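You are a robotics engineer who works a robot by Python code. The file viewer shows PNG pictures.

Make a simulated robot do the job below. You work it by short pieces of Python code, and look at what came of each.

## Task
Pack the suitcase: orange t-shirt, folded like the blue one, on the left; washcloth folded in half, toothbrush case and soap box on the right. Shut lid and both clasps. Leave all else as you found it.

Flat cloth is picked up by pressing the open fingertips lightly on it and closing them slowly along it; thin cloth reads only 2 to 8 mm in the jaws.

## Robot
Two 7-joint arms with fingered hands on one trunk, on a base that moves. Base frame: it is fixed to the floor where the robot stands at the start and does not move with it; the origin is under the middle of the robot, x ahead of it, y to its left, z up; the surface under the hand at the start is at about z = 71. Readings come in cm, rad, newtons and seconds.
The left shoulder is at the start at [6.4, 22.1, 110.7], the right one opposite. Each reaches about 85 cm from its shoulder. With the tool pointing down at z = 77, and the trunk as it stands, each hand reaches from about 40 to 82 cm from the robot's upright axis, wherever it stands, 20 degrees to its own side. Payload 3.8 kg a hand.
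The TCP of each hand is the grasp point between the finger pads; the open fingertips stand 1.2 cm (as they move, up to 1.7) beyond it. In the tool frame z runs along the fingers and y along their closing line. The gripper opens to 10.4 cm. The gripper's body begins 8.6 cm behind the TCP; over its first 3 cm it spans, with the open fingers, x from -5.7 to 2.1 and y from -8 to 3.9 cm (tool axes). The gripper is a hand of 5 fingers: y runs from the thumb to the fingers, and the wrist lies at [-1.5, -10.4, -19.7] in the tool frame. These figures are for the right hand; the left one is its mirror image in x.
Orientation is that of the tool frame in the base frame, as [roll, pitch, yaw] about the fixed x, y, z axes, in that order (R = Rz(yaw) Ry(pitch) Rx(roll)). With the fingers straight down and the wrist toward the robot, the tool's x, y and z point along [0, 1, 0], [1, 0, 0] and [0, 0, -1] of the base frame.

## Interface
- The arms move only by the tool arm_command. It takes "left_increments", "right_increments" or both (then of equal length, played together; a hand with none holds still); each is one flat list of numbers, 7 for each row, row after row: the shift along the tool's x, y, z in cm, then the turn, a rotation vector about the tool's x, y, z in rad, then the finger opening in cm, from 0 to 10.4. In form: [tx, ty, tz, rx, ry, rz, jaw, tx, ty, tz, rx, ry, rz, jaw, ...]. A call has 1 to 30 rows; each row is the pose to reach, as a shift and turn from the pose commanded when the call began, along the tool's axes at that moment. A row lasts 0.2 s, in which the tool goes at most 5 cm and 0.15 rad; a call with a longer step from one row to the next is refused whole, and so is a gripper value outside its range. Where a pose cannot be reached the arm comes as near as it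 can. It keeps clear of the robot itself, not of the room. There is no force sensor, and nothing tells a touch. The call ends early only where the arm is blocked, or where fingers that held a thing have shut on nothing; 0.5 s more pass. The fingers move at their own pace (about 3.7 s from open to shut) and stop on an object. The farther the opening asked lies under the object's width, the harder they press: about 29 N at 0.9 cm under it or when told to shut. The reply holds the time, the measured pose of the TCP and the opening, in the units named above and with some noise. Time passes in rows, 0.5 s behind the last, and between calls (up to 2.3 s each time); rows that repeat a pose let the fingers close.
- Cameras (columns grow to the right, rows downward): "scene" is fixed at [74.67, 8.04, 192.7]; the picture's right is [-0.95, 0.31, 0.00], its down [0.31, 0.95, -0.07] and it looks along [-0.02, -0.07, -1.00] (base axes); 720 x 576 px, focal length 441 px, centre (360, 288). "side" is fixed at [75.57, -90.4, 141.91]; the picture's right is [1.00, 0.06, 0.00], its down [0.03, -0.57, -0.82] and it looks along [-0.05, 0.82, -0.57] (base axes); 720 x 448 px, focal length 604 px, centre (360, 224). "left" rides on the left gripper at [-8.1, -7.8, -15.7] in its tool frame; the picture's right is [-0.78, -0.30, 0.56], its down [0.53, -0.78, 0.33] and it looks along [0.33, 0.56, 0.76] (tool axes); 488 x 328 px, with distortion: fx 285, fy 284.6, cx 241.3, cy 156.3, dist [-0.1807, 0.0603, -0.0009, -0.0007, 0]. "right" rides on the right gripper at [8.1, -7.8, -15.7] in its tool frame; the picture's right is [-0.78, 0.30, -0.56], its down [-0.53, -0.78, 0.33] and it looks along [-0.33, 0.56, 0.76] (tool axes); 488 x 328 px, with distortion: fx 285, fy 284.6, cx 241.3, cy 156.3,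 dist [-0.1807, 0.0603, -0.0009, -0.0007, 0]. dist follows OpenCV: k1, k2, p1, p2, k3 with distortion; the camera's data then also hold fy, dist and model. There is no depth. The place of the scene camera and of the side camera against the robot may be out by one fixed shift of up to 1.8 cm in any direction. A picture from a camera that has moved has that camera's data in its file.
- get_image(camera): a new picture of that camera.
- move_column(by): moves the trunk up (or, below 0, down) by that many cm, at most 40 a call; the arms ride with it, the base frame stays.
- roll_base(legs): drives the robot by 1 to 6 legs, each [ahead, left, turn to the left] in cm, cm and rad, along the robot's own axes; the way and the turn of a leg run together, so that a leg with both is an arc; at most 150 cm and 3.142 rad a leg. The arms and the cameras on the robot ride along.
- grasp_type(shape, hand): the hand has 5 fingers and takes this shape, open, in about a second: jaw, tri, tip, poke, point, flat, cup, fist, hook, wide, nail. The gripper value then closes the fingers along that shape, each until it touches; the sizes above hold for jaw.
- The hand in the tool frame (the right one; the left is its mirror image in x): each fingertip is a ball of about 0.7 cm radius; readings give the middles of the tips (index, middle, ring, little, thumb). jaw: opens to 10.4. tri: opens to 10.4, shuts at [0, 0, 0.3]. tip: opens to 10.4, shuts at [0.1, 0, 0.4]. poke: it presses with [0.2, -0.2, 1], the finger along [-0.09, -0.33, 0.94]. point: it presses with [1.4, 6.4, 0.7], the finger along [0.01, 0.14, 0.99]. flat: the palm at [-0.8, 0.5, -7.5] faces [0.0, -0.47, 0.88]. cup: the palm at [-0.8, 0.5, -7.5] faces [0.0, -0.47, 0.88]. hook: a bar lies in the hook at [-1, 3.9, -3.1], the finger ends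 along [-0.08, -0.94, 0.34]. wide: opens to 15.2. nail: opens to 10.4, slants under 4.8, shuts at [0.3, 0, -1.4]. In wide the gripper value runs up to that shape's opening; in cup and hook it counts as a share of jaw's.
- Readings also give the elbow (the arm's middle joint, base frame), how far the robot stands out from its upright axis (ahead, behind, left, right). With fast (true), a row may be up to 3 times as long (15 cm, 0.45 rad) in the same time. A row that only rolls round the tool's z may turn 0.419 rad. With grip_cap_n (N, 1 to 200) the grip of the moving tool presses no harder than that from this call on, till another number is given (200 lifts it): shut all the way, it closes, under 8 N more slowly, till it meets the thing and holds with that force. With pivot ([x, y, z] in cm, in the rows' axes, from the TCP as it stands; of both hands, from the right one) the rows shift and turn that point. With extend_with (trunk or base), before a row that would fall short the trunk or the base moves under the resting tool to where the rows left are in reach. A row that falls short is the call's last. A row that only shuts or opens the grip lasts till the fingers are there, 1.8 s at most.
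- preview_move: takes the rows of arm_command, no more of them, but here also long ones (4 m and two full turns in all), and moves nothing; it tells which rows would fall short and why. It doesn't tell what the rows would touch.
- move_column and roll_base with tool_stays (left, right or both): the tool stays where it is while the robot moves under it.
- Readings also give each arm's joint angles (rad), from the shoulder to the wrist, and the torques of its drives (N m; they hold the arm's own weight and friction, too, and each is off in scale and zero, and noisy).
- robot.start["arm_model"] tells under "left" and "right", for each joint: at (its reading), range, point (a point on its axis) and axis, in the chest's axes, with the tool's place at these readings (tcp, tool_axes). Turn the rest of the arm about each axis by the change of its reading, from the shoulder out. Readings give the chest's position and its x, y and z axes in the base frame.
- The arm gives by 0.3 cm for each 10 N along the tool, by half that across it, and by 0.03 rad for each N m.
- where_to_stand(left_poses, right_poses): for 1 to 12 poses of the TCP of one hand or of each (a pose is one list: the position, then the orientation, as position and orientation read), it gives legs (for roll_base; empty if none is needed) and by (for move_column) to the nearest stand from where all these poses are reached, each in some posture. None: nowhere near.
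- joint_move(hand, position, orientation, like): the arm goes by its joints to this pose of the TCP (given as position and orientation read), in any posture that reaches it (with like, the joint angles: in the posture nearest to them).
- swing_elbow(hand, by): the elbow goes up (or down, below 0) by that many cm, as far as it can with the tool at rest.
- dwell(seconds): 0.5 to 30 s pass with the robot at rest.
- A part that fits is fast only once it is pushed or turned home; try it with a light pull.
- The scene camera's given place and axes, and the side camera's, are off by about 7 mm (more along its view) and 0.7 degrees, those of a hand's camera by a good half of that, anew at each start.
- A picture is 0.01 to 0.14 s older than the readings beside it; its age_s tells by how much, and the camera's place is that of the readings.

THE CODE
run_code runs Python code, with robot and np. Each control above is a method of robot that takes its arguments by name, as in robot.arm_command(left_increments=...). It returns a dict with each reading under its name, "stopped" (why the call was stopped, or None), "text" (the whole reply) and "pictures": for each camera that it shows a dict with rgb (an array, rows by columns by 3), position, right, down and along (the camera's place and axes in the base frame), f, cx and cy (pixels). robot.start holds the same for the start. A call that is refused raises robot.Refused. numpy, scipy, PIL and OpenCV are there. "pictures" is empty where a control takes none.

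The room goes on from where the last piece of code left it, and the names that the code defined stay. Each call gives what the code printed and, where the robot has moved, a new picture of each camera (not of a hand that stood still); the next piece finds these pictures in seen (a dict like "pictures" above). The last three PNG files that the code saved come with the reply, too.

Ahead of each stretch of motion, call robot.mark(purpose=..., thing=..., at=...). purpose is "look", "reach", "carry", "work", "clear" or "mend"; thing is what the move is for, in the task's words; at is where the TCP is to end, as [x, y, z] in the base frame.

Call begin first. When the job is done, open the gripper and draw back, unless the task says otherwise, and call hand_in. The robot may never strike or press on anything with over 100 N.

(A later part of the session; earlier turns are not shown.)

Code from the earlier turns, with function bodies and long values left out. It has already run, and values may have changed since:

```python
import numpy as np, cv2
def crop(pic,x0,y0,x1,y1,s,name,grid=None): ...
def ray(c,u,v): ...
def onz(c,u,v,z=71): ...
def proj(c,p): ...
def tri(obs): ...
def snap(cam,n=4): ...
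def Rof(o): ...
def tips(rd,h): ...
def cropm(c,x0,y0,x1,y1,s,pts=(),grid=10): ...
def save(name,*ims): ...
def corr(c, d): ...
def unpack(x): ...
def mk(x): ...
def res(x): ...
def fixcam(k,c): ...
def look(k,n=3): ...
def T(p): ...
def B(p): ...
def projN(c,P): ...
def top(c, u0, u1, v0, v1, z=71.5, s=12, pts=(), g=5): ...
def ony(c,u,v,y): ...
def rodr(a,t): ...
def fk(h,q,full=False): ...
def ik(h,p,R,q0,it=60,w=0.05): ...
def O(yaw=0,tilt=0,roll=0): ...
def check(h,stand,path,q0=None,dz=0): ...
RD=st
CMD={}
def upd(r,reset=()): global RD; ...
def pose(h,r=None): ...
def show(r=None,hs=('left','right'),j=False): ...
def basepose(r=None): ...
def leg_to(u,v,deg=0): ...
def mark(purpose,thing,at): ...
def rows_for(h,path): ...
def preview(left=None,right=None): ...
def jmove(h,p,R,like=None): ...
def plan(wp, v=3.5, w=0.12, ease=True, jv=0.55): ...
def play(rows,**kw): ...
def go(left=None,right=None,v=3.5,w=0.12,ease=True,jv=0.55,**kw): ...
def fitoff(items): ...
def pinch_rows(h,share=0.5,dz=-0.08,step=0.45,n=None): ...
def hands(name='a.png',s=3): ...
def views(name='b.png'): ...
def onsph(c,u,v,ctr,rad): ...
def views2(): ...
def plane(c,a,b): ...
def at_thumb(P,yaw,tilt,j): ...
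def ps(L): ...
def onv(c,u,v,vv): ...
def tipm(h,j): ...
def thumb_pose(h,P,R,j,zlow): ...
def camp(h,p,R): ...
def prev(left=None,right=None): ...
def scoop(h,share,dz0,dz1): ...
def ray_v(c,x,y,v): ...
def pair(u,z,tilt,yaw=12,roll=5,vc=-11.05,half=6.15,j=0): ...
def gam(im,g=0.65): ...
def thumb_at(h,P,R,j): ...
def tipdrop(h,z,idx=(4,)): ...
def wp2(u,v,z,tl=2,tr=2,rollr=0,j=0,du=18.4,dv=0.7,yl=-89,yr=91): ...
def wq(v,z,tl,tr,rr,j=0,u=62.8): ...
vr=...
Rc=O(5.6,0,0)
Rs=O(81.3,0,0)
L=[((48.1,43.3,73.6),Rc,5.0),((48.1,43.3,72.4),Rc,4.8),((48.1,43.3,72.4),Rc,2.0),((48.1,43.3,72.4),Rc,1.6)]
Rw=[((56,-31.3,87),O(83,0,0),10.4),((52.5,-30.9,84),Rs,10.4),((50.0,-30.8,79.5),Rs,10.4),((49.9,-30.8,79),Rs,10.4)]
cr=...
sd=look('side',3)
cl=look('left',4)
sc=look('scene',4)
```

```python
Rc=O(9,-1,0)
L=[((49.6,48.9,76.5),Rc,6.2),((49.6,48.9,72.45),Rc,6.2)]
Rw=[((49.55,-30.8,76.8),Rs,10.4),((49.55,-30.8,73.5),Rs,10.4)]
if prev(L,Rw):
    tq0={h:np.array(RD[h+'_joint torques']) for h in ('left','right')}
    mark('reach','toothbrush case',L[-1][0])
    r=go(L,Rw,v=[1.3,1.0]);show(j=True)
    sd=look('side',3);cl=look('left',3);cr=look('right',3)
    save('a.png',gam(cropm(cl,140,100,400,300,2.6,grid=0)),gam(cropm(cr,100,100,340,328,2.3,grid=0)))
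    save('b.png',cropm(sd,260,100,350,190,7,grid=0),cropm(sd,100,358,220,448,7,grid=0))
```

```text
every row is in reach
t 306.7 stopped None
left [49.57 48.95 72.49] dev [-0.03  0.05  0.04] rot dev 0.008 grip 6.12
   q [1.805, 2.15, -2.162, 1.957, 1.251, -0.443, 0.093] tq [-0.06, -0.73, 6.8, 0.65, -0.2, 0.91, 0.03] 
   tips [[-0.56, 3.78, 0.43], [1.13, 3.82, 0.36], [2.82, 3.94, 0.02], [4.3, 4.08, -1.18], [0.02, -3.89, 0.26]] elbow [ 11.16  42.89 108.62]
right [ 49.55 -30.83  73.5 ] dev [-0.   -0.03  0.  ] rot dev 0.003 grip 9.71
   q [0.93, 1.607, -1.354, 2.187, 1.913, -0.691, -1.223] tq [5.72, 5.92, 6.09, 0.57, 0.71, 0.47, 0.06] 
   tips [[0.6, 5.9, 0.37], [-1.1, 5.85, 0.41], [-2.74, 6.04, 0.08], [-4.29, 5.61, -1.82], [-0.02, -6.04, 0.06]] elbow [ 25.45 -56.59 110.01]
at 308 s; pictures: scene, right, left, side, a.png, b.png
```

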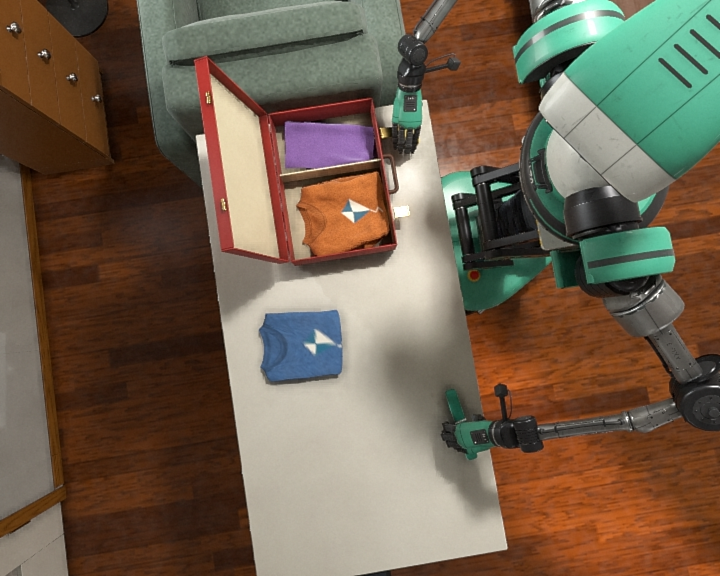

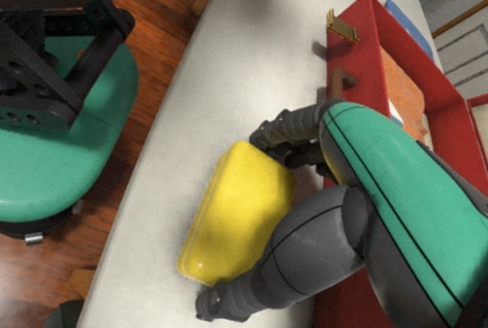

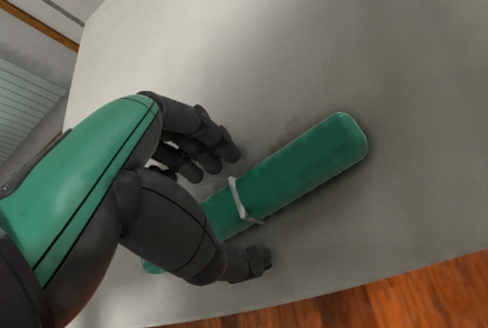

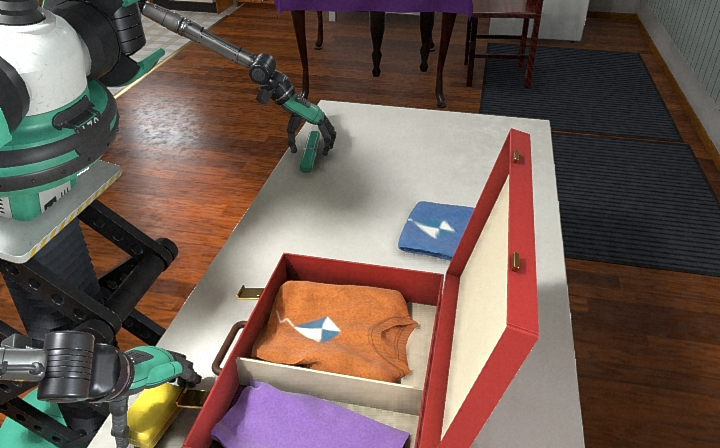

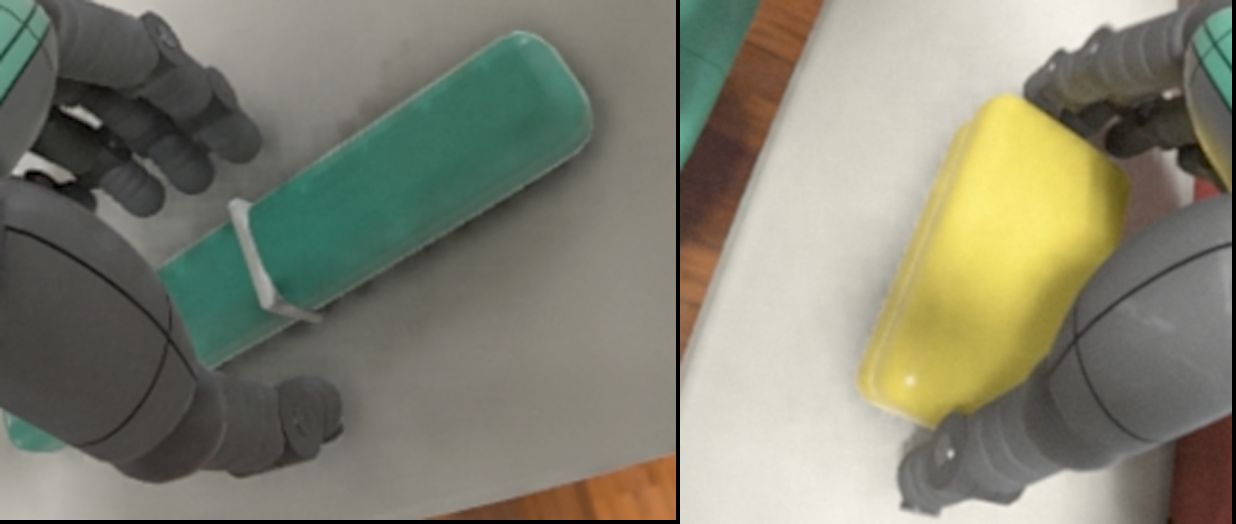

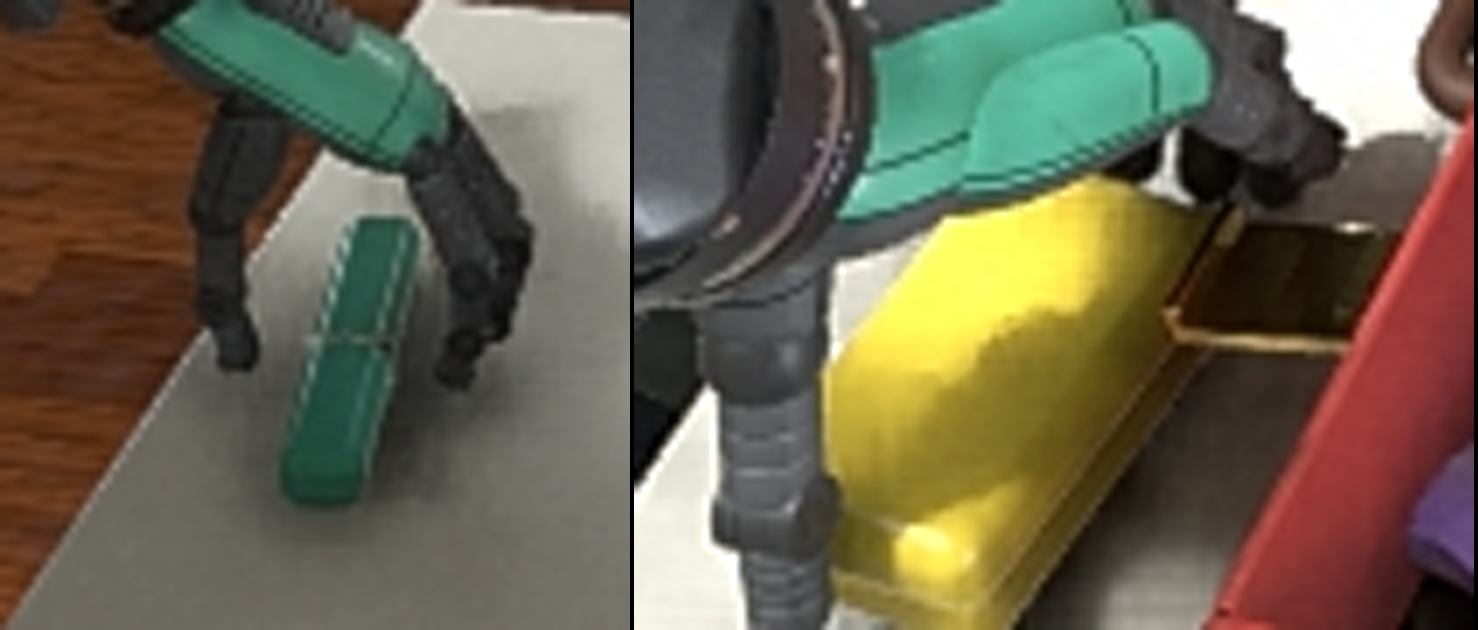

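```python
pl=CMD['left'][0].copy();pr=CMD['right'][0].copy()
jl=[5.6,5.0,4.4,3.9,3.4,3.0,2.6,2.2,2.0,2.0];jr=[10.4,10.4,10.0,9.6,9.3,9.0,8.6,8.3,8.2,8.2]
mark('reach','toothbrush case',pl)
r=play({'left':[(pl,Rc,j) for j in jl],'right':[(pr,Rs,j) for j in jr]},grip_cap_n=14);show(j=True)
sd=look('side',3);cl=look('left',3);cr=look('right',3)
save('a.png',gam(cropm(cl,140,100,400,300,2.6,grid=0)),gam(cropm(cr,100,100,340,328,2.3,grid=0)))
save('b.png',cropm(sd,260,100,350,190,7,grid=0),cropm(sd,100,358,220,448,7,grid=0))
```

```text
t 311.7 stopped None
left [49.56 48.96 72.47] dev [-0.04  0.06  0.02] rot dev 0.008 grip 2.85
   q [1.805, 2.15, -2.162, 1.957, 1.251, -0.443, 0.093] tq [0.24, -0.86, 7.13, 0.96, -0.26, 0.92, 0.02] 
   tips [[-0.59, 1.98, 0.45], [1.12, 2.07, 0.26], [2.86, 1.97, -0.01], [4.28, 1.85, -1.19], [-0.1, -1.9, 0.11]] elbow [ 11.16  42.89 108.62]
right [ 49.53 -30.85  73.58] dev [-0.02 -0.05  0.08] rot dev 0.004 grip 9.32
   q [0.93, 1.611, -1.354, 2.187, 1.922, -0.693, -1.232] tq [5.59, 5.92, 5.85, -0.03, 0.62, 0.45, -0.02] 
   tips [[0.64, 5.6, 0.37], [-1.1, 5.03, 0.36], [-2.7, 5.07, 0.01], [-4.3, 5.03, -1.62], [0.03, -5.46, 0.31]] elbow [ 25.43 -56.6  110.08]
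at 312 s; pictures: scene, left, side, a.png, b.png
```

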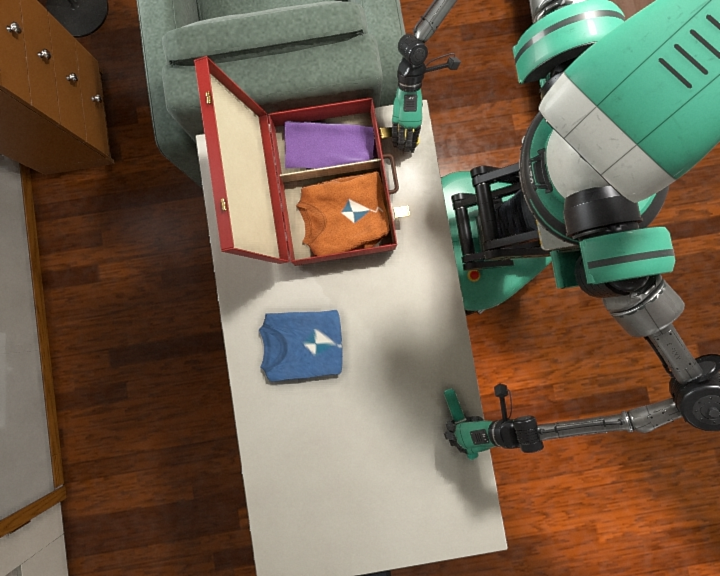

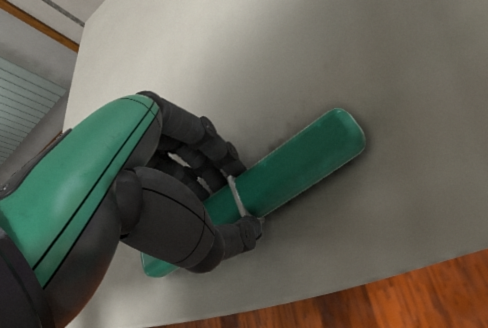

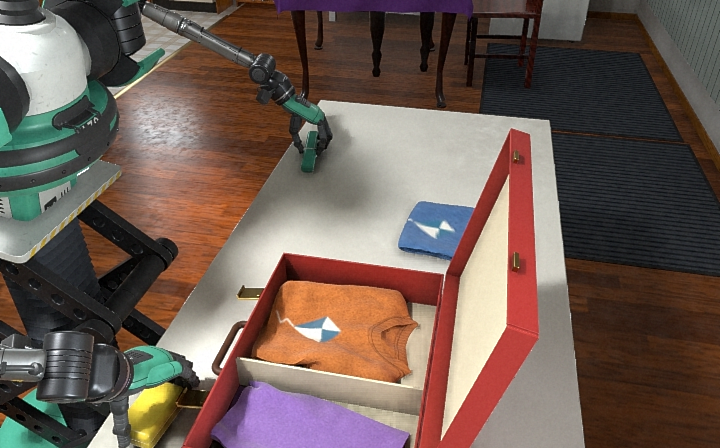

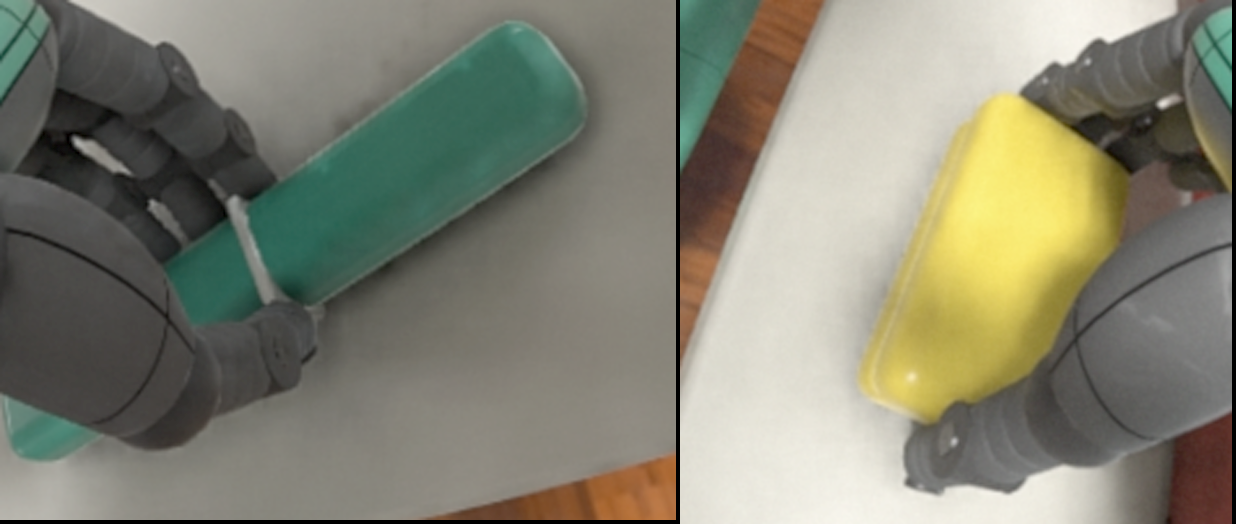

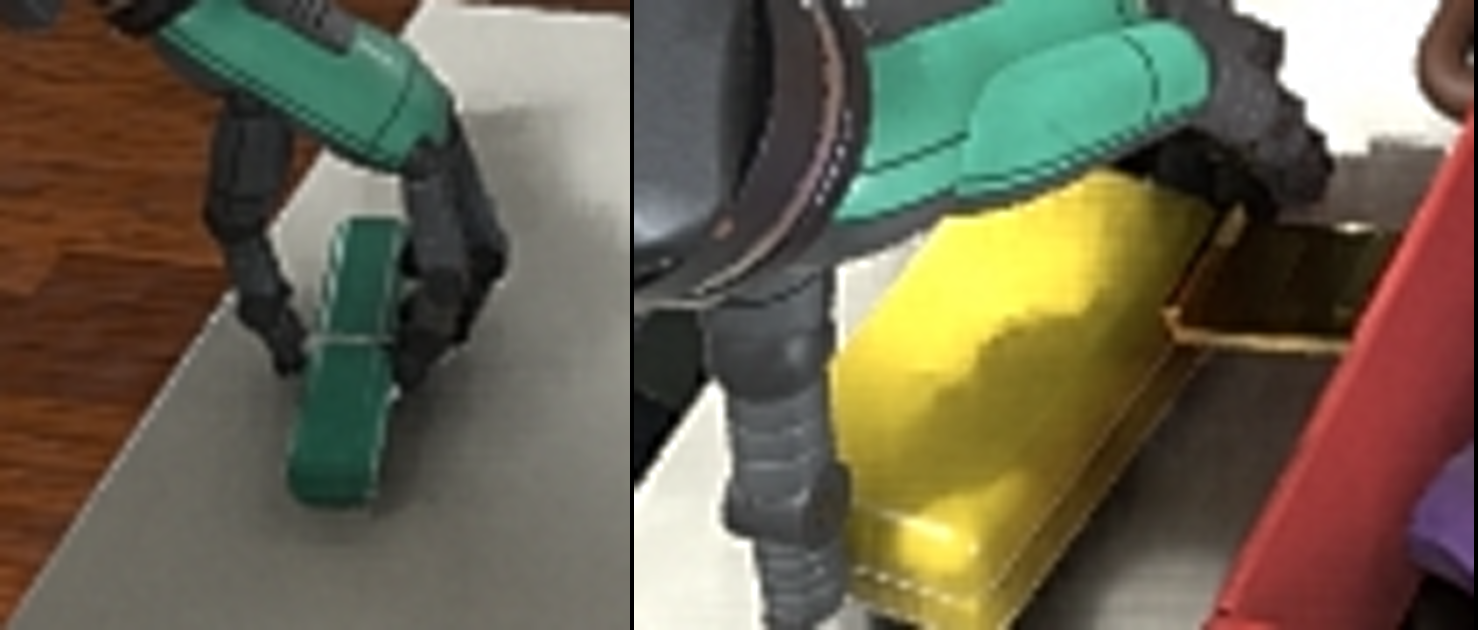

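```python
L=[((49.9,48.7,75),Rc,2.0),((53,45,81),O(-2,-2,0),2.0)]
Rw=[((49.3,-30.8,75.5),Rs,8.2),((49.5,-31.5,80),Rs,8.2)]
if prev(L,Rw):
    mark('carry','toothbrush case',L[-1][0])
    r=go(L,Rw,v=[1.0,2.0]);show(j=True)
    sd=look('side',3);cl=look('left',3);cr=look('right',3)
    save('a.png',gam(cropm(cl,100,100,400,320,2.4,grid=0)),gam(cropm(cr,100,100,340,328,2.3,grid=0)))
    save('b.png',cropm(sd,260,70,380,190,5,grid=0),cropm(sd,60,308,220,448,5,grid=0))
```

```text
every row is in reach
t 313.8 stopped None
left [52.93 44.96 81.05] dev [-0.07 -0.04  0.05] rot dev 0.004 grip 2.81
   q [1.799, 2.145, -1.894, 2.086, 1.461, -0.723, -0.094] tq [0.53, -0.86, 7.22, 0.65, -0.17, 0.79, 0.09] 
   tips [[-0.59, 1.98, 0.45], [1.12, 2.07, 0.26], [2.8, 1.95, 0.04], [4.28, 1.85, -1.19], [0.03, -1.91, 0.21]] elbow [ 11.52  43.15 109.39]
right [ 49.49 -31.61  80.02] dev [-0.01 -0.11  0.02] rot dev 0.003 grip 9.32
   q [1.119, 1.735, -1.36, 2.285, 2.005, -0.831, -1.189] tq [5.05, 4.55, 6.48, -0.57, 0.95, 0.55, 0.03] 
   tips [[0.64, 5.6, 0.37], [-1.1, 5.03, 0.36], [-2.78, 5.07, -0.02], [-4.3, 5.03, -1.62], [0.03, -5.46, 0.31]] elbow [ 22.59 -56.53 112.49]
at 314 s; pictures: scene, right, left, side, a.png, b.png
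```

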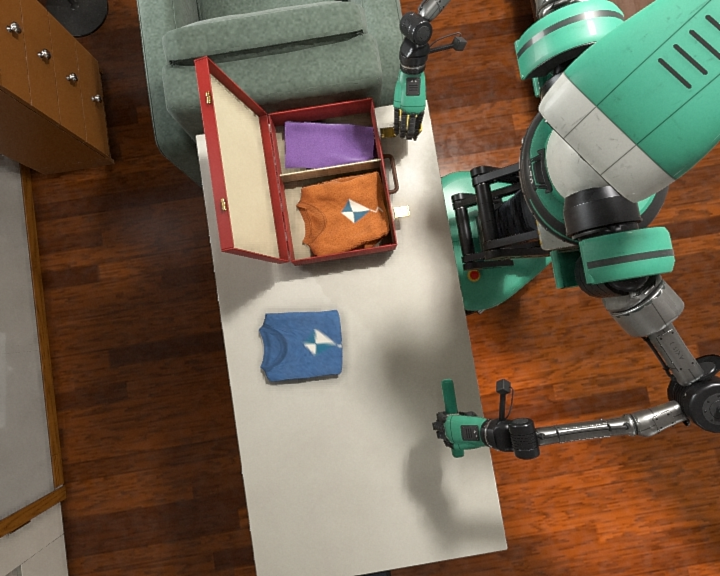

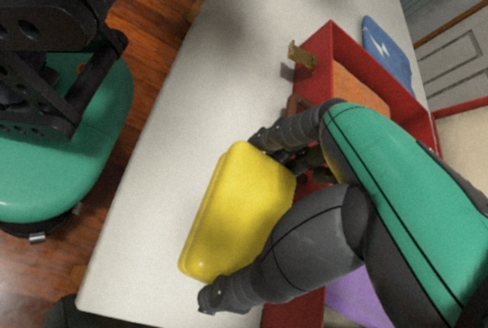

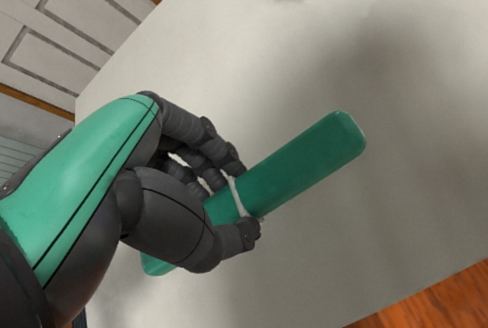

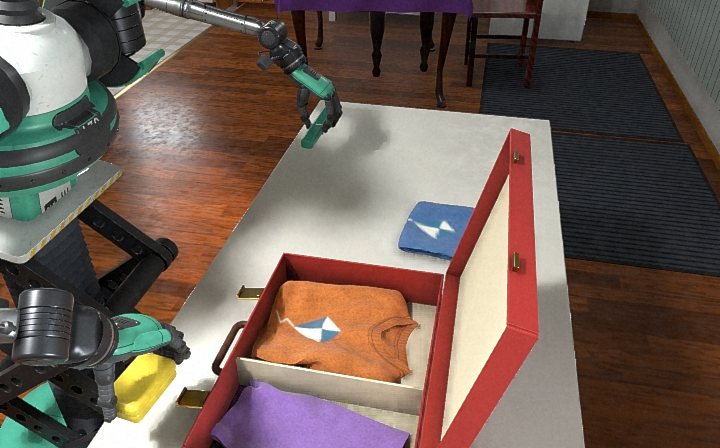

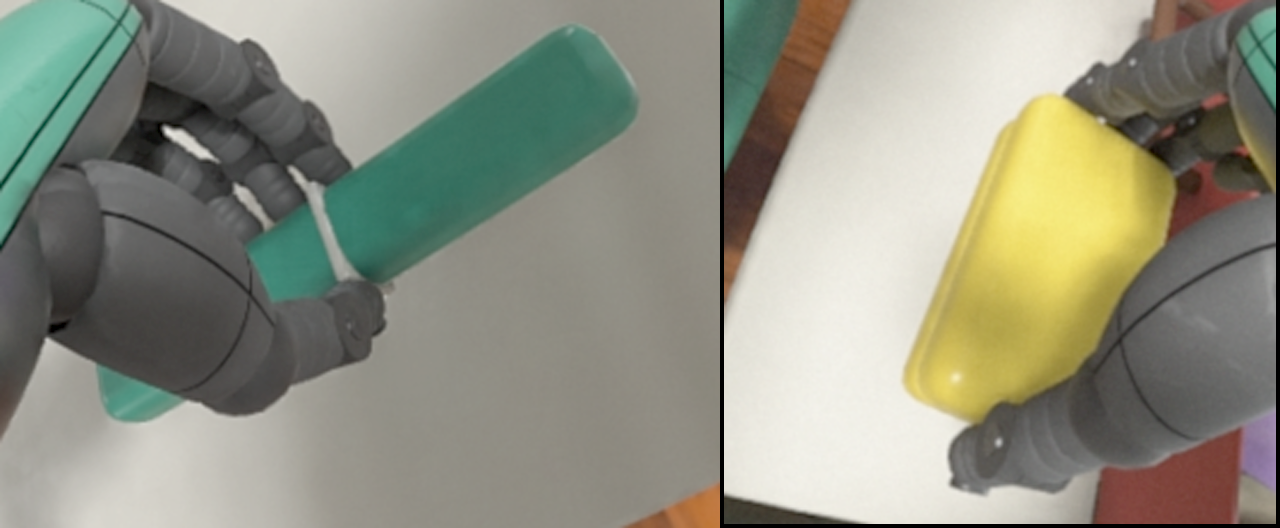

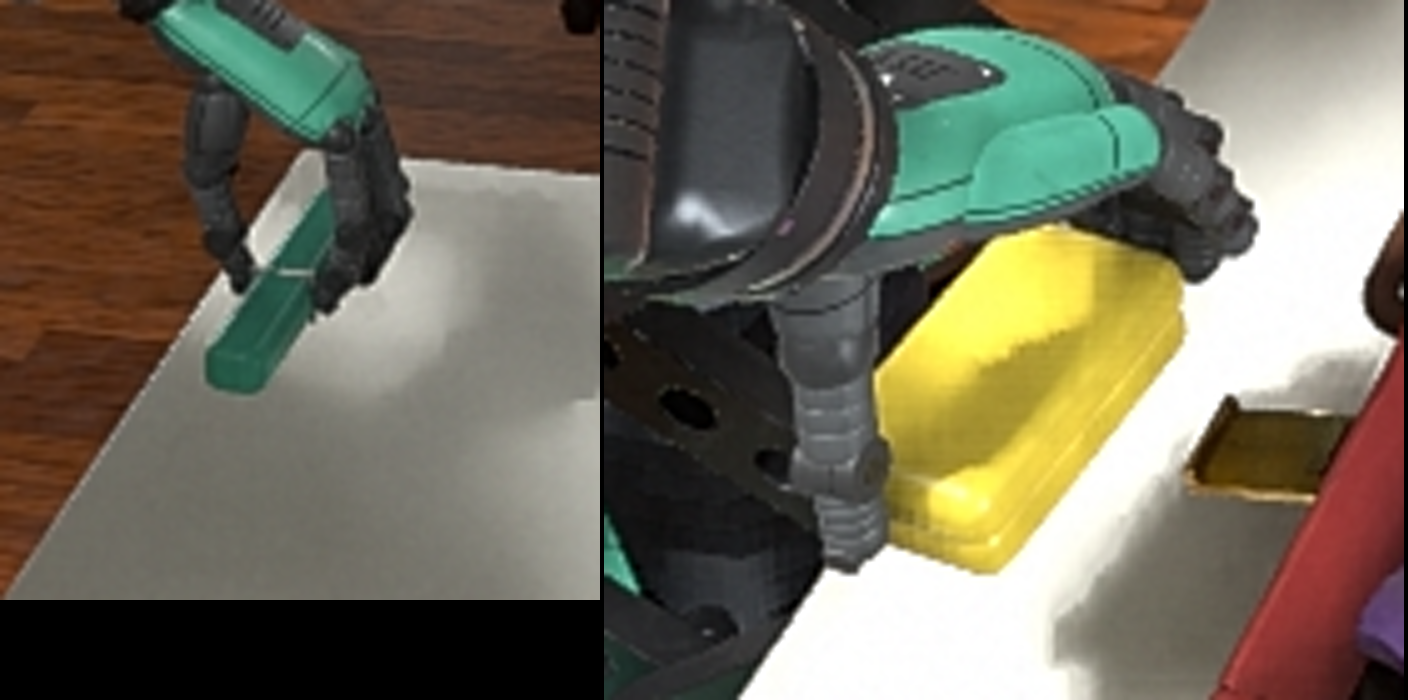

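```python
Rp=O(-90,4,0)
L=[((62,25,84),O(-35,0,0),2.0),((67.5,0,85),O(-70,1,0),2.0),((71,-22,84),O(-88,3,0),2.0),((71.5,-32.4,80),Rp,2.0)]
if prev(L+[((71.5,-32.4,73.6),Rp,2.0)],None):
    mark('carry','toothbrush case',L[-1][0])
    r=go(L,None,v=[4,4,3.5,2.5]);show(j=True)
    sc,sd,cl,cr=vr()
```

```text
left hand would fall short: row 4, 5 (row 4: joint 2 at its end (1 is at the shoulder); short by 0.4 cm and 0.0 rad; the last pose is in reach with the trunk moved by -15.0 cm; with extend_with the robot looks for a place from which the rows are in reach)
at 314 s; pictures: scene, side
```

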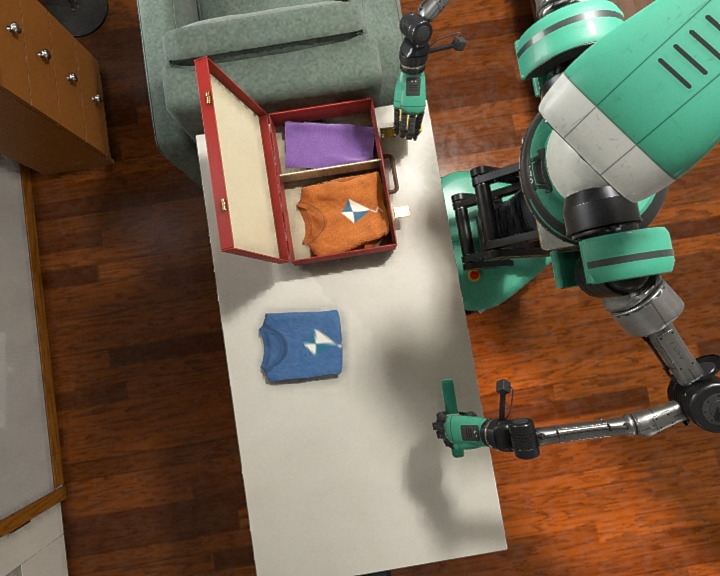

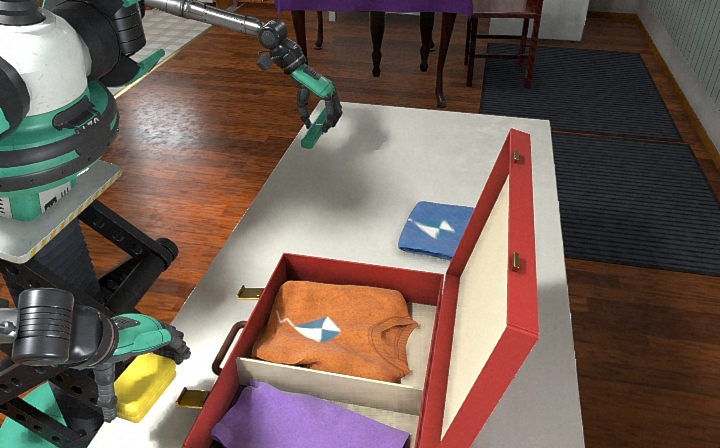

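```python
for u,v,yaw,tl,rl in [(70.3,-32,-88,10,0),(70.3,-31.8,-84,12,0),(70.0,-32,-86,16,0),(70.3,-31.5,-86,8,0)]:
    Rp=O(yaw,tl,rl)
    L=[((62,25,84),O(-35,0,0),2.0),((67.5,0,85),O(-70,1,0),2.0),((70,-22,84),O(-85,6,0),2.0),((u,v,80),Rp,2.0),((u,v,73.6),Rp,2.0)]
    print(u,v,yaw,tl);prev(L,None)
    check('left',(18.3,-5.1,-0.8),[(p,R) for p,R,j in L[1:]],np.array([1.74,1.0,-1.6,2.1,1.4,-0.9,0]))
```

```text
70.3 -32 -88 10
every row is in reach
l [67.5  0.  85. ] err 0.0 0.00 [ 1.54  0.88 -1.49  1.89  1.57 -0.88 -0.25] elbow [ 46.  37. 106.]
l [ 70. -22.  84.] err 0.0 0.00 [ 1.45  0.17 -1.39  1.29  1.57 -0.92 -0.49] elbow [ 53.  19. 102.]
l [ 70.3 -32.   80. ] err 0.0 0.00 [ 1.36 -0.22 -1.32  0.78  1.6  -0.86 -0.78] elbow [ 51.   7. 101.]
l [ 70.3 -32.   73.6] err 0.0 0.00 [ 1.26 -0.33 -1.27  0.54  1.62 -0.82 -1.  ] elbow [49.  5. 99.]
70.3 -31.8 -84 12
every row is in reach
l [67.5  0.  85. ] err 0.0 0.00 [ 1.54  0.88 -1.49  1.89  1.57 -0.88 -0.25] elbow [ 46.  37. 106.]
l [ 70. -22.  84.] err 0.0 0.00 [ 1.45  0.17 -1.39  1.29  1.57 -0.92 -0.49] elbow [ 53.  19. 102.]
l [ 70.3 -31.8  80. ] err 0.0 0.00 [ 1.34 -0.15 -1.34  0.9   1.54 -0.79 -0.65] elbow [ 51.   9. 100.]
l [ 70.3 -31.8  73.6] err 0.0 0.00 [ 1.23 -0.24 -1.3   0.71  1.55 -0.74 -0.85] elbow [49.  7. 97.]
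70.0 -32 -86 16
every row is in reach
l [67.5  0.  85. ] err 0.0 0.00 [ 1.54  0.88 -1.49  1.89  1.57 -0.88 -0.25] elbow [ 46.  37. 106.]
l [ 70. -22.  84.] err 0.0 0.00 [ 1.45  0.17 -1.39  1.29  1.57 -0.92 -0.49] elbow [ 53.  19. 102.]
l [ 70. -32.  80.] err 0.0 0.00 [ 1.3  -0.13 -1.3   0.92  1.59 -0.76 -0.75] elbow [51. 10. 99.]
l [ 70.  -32.   73.6] err 0.0 0.00 [ 1.19 -0.22 -1.25  0.72  1.61 -0.73 -0.98] elbow [49.  7. 96.]
70.3 -31.5 -86 8
every row is in reach
l [67.5  0.  85. ] err 0.0 0.00 [ 1.54  0.88 -1.49  1.89  1.57 -0.88 -0.25] elbow [ 46.  37. 106.]
l [ 70. -22.  84.] err 0.0 0.00 [ 1.45  0.17 -1.39  1.29  1.57 -0.92 -0.49] elbow [ 53.  19. 102.]
l [ 70.3 -31.5  80. ] err 0.0 0.00 [ 1.38 -0.2  -1.35  0.82  1.56 -0.86 -0.68] elbow [ 51.   8. 101.]
l [ 70.3 -31.5  73.6] err 0.0 0.00 [ 1.27 -0.29 -1.31  0.61  1.56 -0.81 -0.87] elbow [49.  5. 99.]
at 314 s; pictures: scene, side
```

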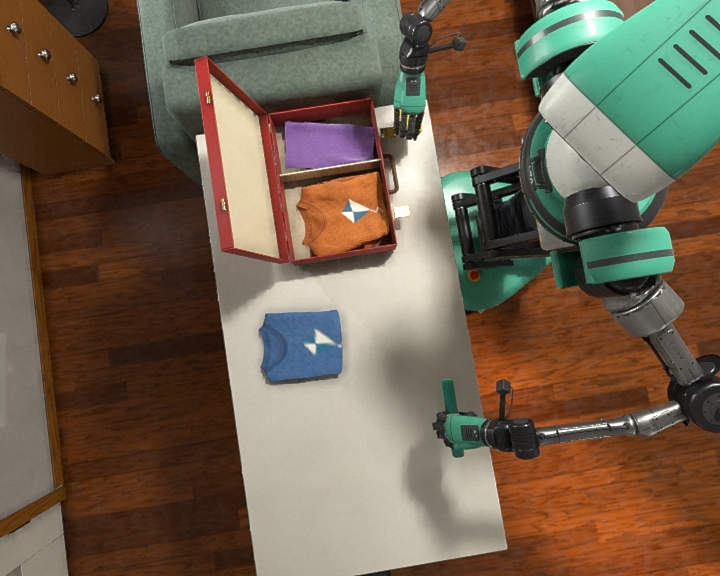

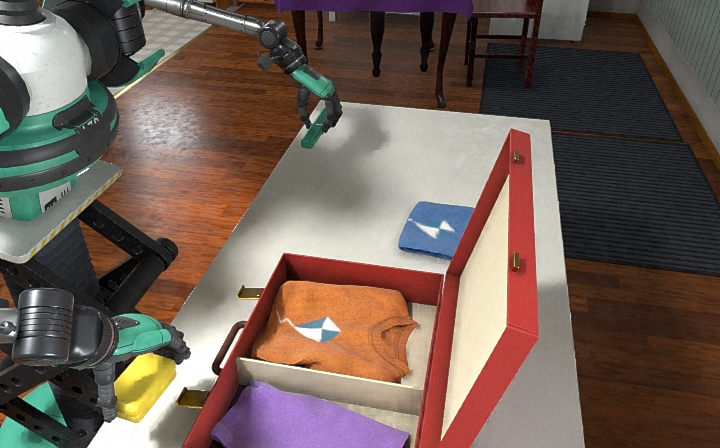

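```python
Rp=O(-89,12,0)
L=[((62,25,84),O(-35,0,0),2.0),((67.5,0,85),O(-70,2,0),2.0),((70,-22,84),O(-86,9,0),2.0),((70.2,-32.2,80),Rp,2.0)]
if prev(L+[((70.2,-32.2,73.6),Rp,2.0)],None):
    mark('carry','toothbrush case',L[-1][0])
    r=go(L,None,v=[4,4,3.5,2.5]);show(j=True)
    sc,sd,cl,cr=vr()
```

```text
every row is in reach
t 319.1 stopped None
left [ 70.13 -32.19  79.92] dev [-0.07  0.01 -0.08] rot dev 0.004 grip 2.77
   q [1.471, -0.204, -1.569, 0.764, 1.96, -0.74, -0.88] tq [19.19, -2.0, 5.57, 1.52, 0.57, 0.82, 0.01] 
   tips [[-0.59, 1.98, 0.45], [1.23, 2.13, 0.34], [2.73, 2.0, 0.14], [4.28, 1.85, -1.19], [-0.03, -1.92, 0.21]] elbow [ 51.41   7.81 102.98]
right [ 49.51 -31.62  80.03] dev [ 0.01 -0.12  0.03] rot dev 0.003 grip 9.4
   q [1.119, 1.735, -1.36, 2.286, 2.005, -0.833, -1.189] tq [5.4, 4.94, 6.41, -0.28, 0.97, 0.57, 0.01] 
   tips [[0.56, 5.55, 0.44], [-1.1, 5.1, 0.53], [-2.76, 5.17, 0.11], [-4.3, 5.03, -1.62], [0.03, -5.46, 0.31]] elbow [ 22.59 -56.53 112.49]
at 319 s; pictures: scene, left, side, a.png, b.png, c.png
```

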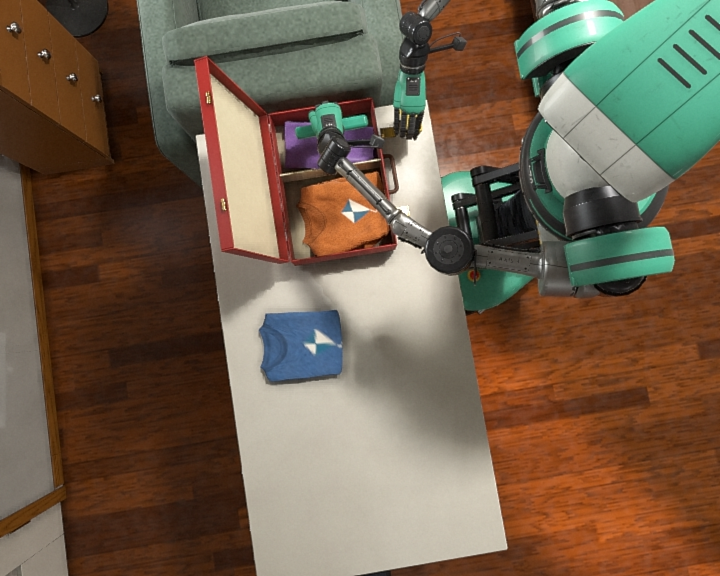

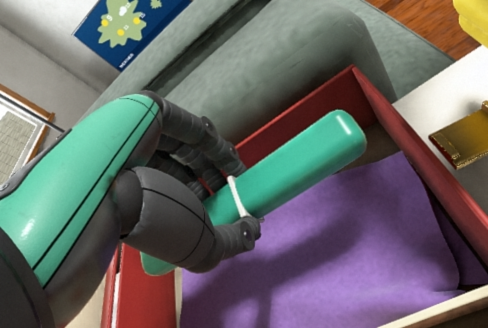

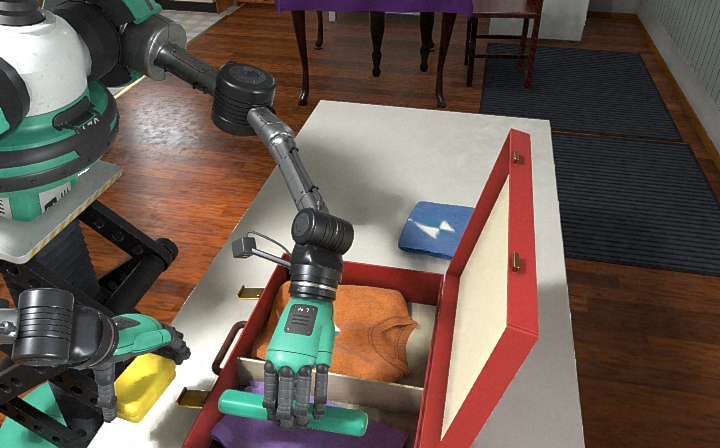

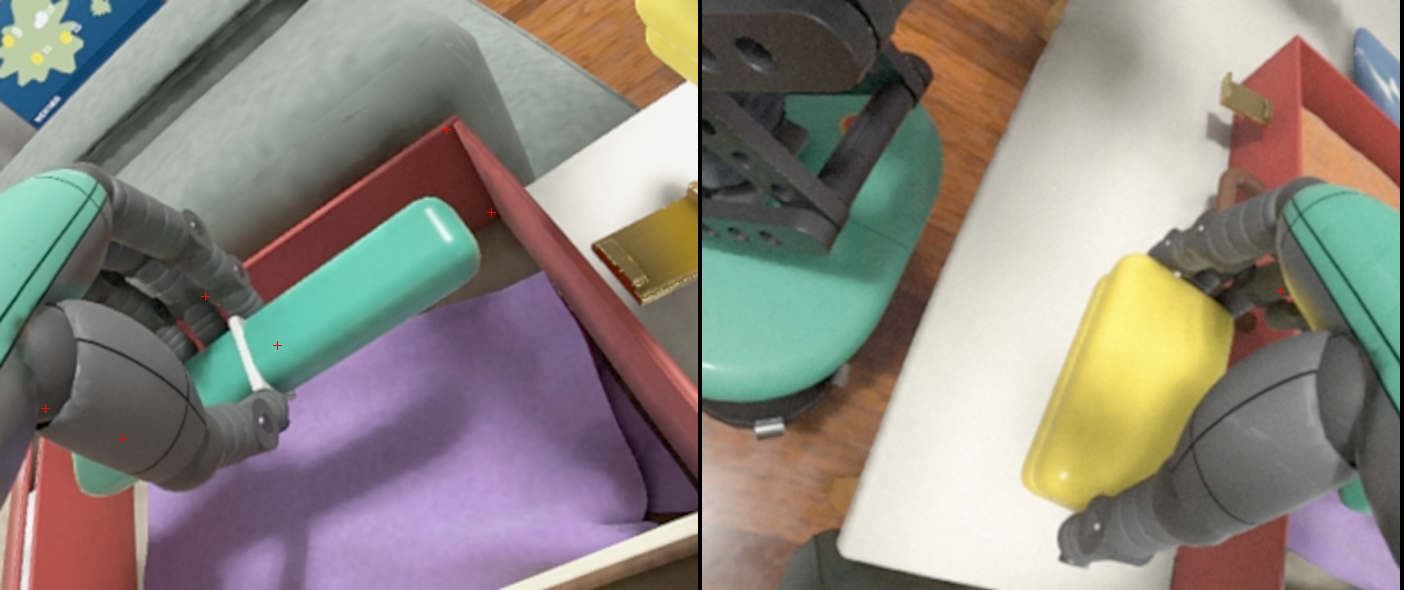

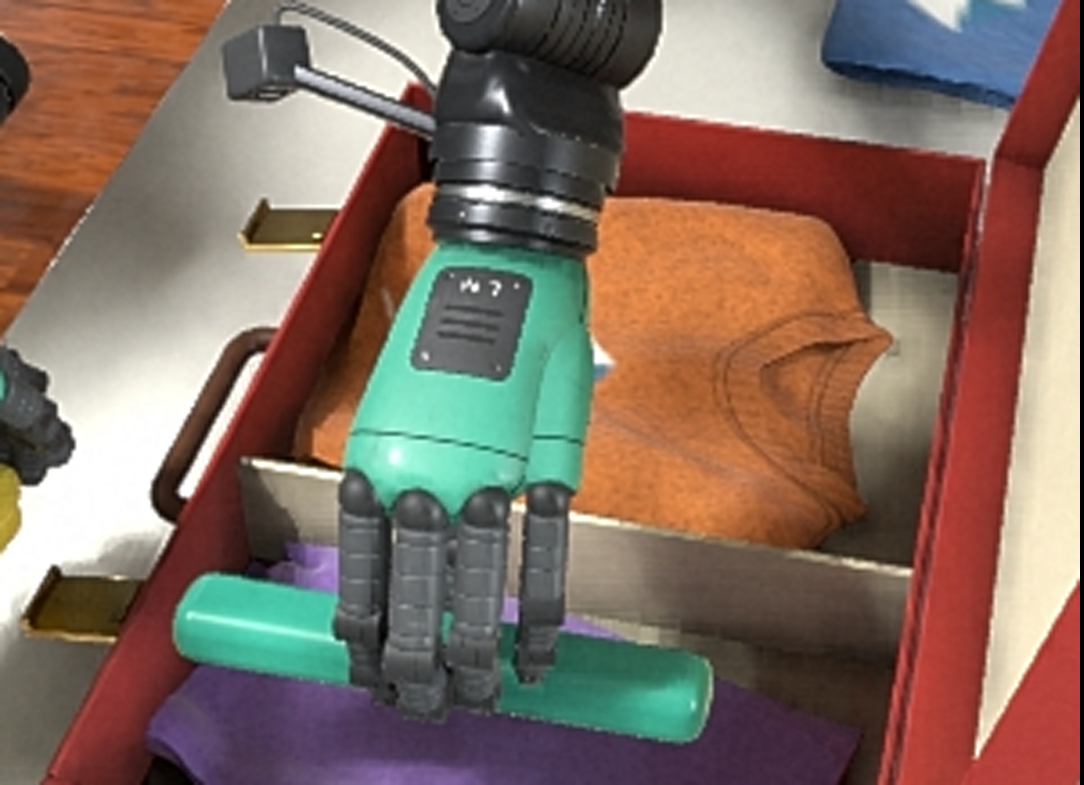

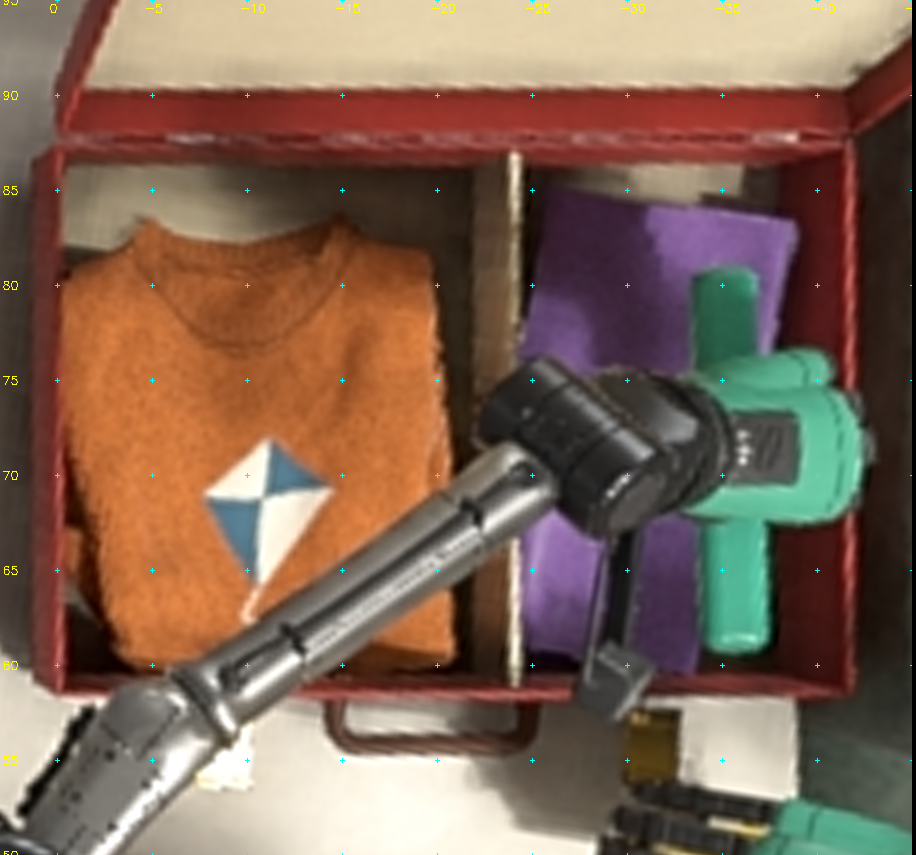

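```python
tq=np.array(RD['left_joint torques'])
mark('carry','toothbrush case',(70.3,-32.2,73.9))
r=go([((70.3,-32.2,75.2),Rp,2.0),((70.3,-32.2,73.9),Rp,2.0)],None,v=[1.8,0.6]);show(j=True,hs=('left',));print(np.array(RD['left_joint torques'])-tq)
cl=look('left',3);sd=look('side',3)
save('a.png',gam(cropm(cl,100,40,488,328,2.8,grid=0)));save('b.png',cropm(sd,190,350,430,448,4.5,grid=0))
```

```text
t 321.5 stopped None
left [ 70.25 -32.15  73.84] dev [-0.05  0.05 -0.06] rot dev 0.005 grip 2.77
   q [1.339, -0.326, -1.503, 0.499, 1.965, -0.754, -1.107] tq [17.48, -3.52, 3.33, 1.45, 0.56, 0.1, 0.03] 
   tips [[-0.59, 1.98, 0.45], [1.23, 2.13, 0.34], [2.73, 2.0, 0.14], [4.28, 1.85, -1.19], [-0.02, -1.9, 0.22]] elbow [ 49.02   4.49 100.2 ]
[-1.71 -1.52 -2.24 -0.07 -0.01 -0.72  0.02]
at 321 s; pictures: scene, left, side, a.png, b.png
```

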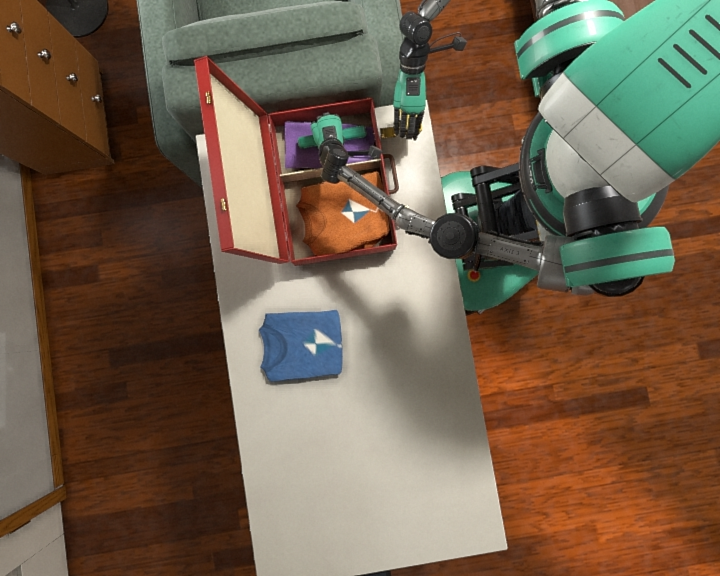

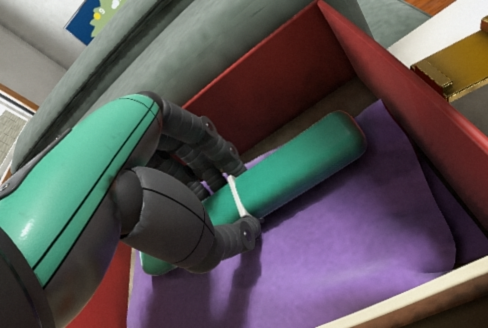

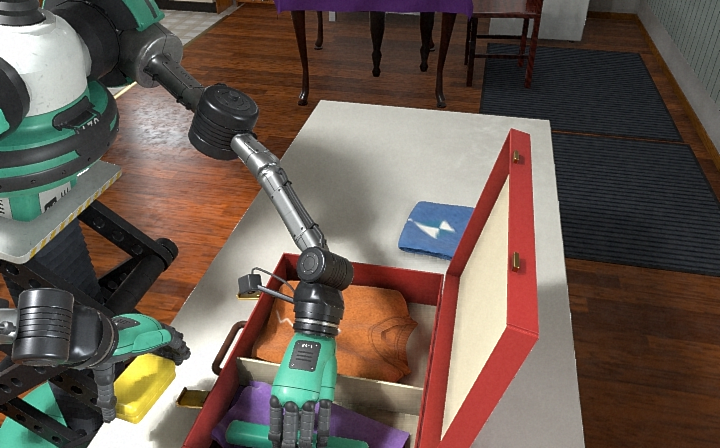

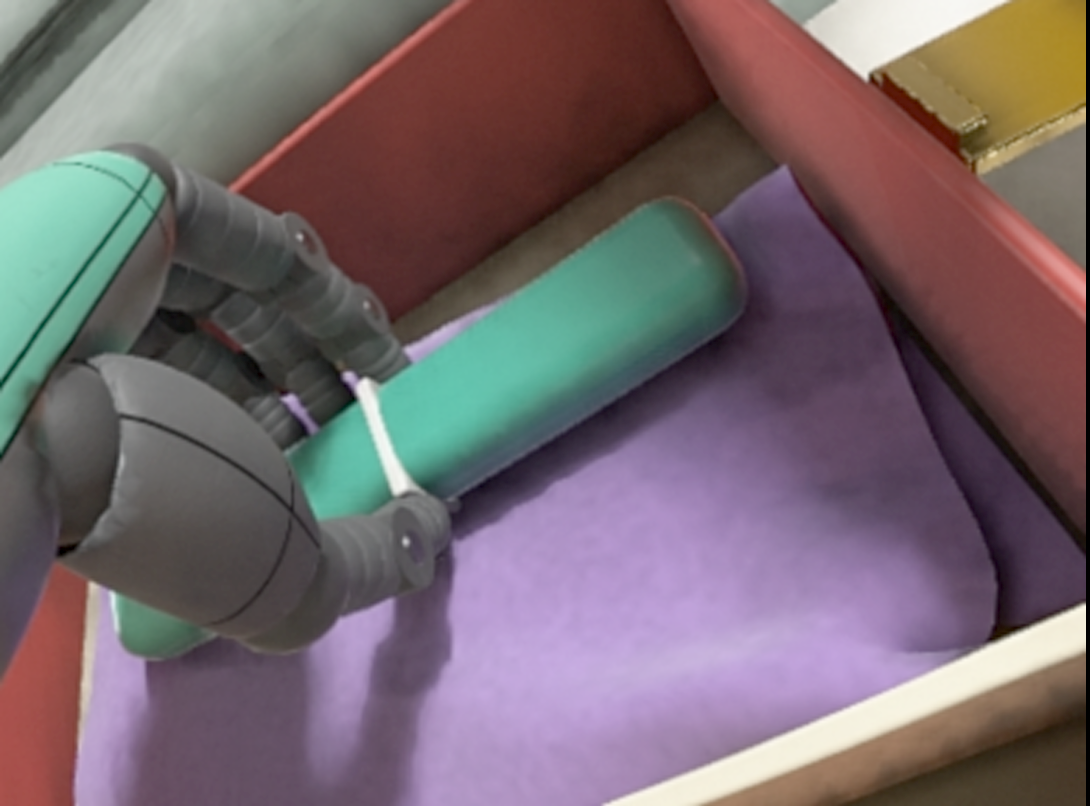

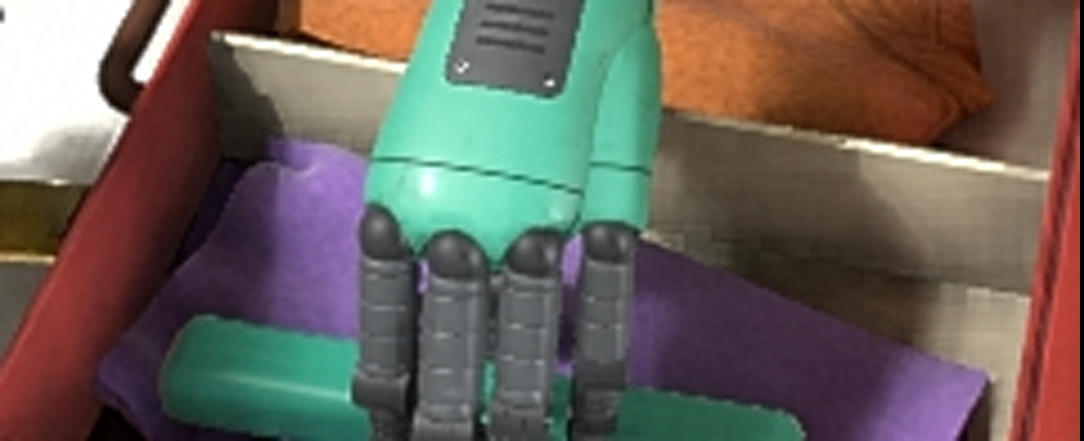

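```python
pr=CMD['right'][0].copy();Rq=O(0,0,0)
L=[((70.3,-32.2,74.1),Rp,4.2),((70.3,-32,79.5),Rp,4.6),((69,-18,87),O(-80,10,0),5),((66,-2,89),O(-66,8,0),5.5),((64,8,89),O(-55,8,0),6)]
Rw=[(pr,Rs,8.2),(pr+[0.3,0,1.2],Rs,8.2),((54,-31.5,84),O(70,0,0),8.2),((64,-29.5,84.5),O(35,0,0),8.2),((72.5,-26.5,80.5),Rq,8.2)]
if prev(L,Rw) and prev(None,Rw+[((72.5,-26.4,74.6),Rq,8.2)]):
    mark('clear','toothbrush case',L[1][0])
    r=go(L[:2],None,v=[1,2],jv=0.45)
    mark('carry','soap box',Rw[-1][0])
    r=go(L[2:],Rw[2:],v=[3.5,3.5,3]);show(j=True)
    sc,sd,cl,cr=vr()
```

```text
every row is in reach
every row is in reach
t 329.0 stopped None
left [63.96  8.01 88.98] dev [-0.04  0.01 -0.02] rot dev 0.003 grip 5.77
   q [1.913, 1.286, -1.857, 2.215, 1.546, -0.648, -0.035] tq [11.73, -0.75, 7.15, 0.07, -0.01, 1.02, -0.07] 
   tips [[-0.61, 3.6, 0.36], [1.02, 3.68, 0.37], [2.77, 3.68, -0.04], [4.38, 3.89, -1.19], [0.02, -3.7, 0.17]] elbow [ 36.    44.03 111.69]
right [ 72.47 -26.6   80.49] dev [-0.03 -0.1  -0.01] rot dev 0.003 grip 9.4
   q [1.161, 1.044, -1.199, 1.974, 0.717, -1.143, 0.99] tq [13.59, 2.02, 8.69, 0.57, -0.27, 0.7, -0.01] 
   tips [[0.64, 5.45, 0.4], [-1.1, 5.1, 0.53], [-2.71, 5.06, 0.07], [-4.3, 5.03, -1.62], [0.04, -5.5, 0.3]] elbow [ 38.69 -51.36 102.11]
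at 329 s; pictures: scene, right, left, side, a.png, b.png, c.png
```

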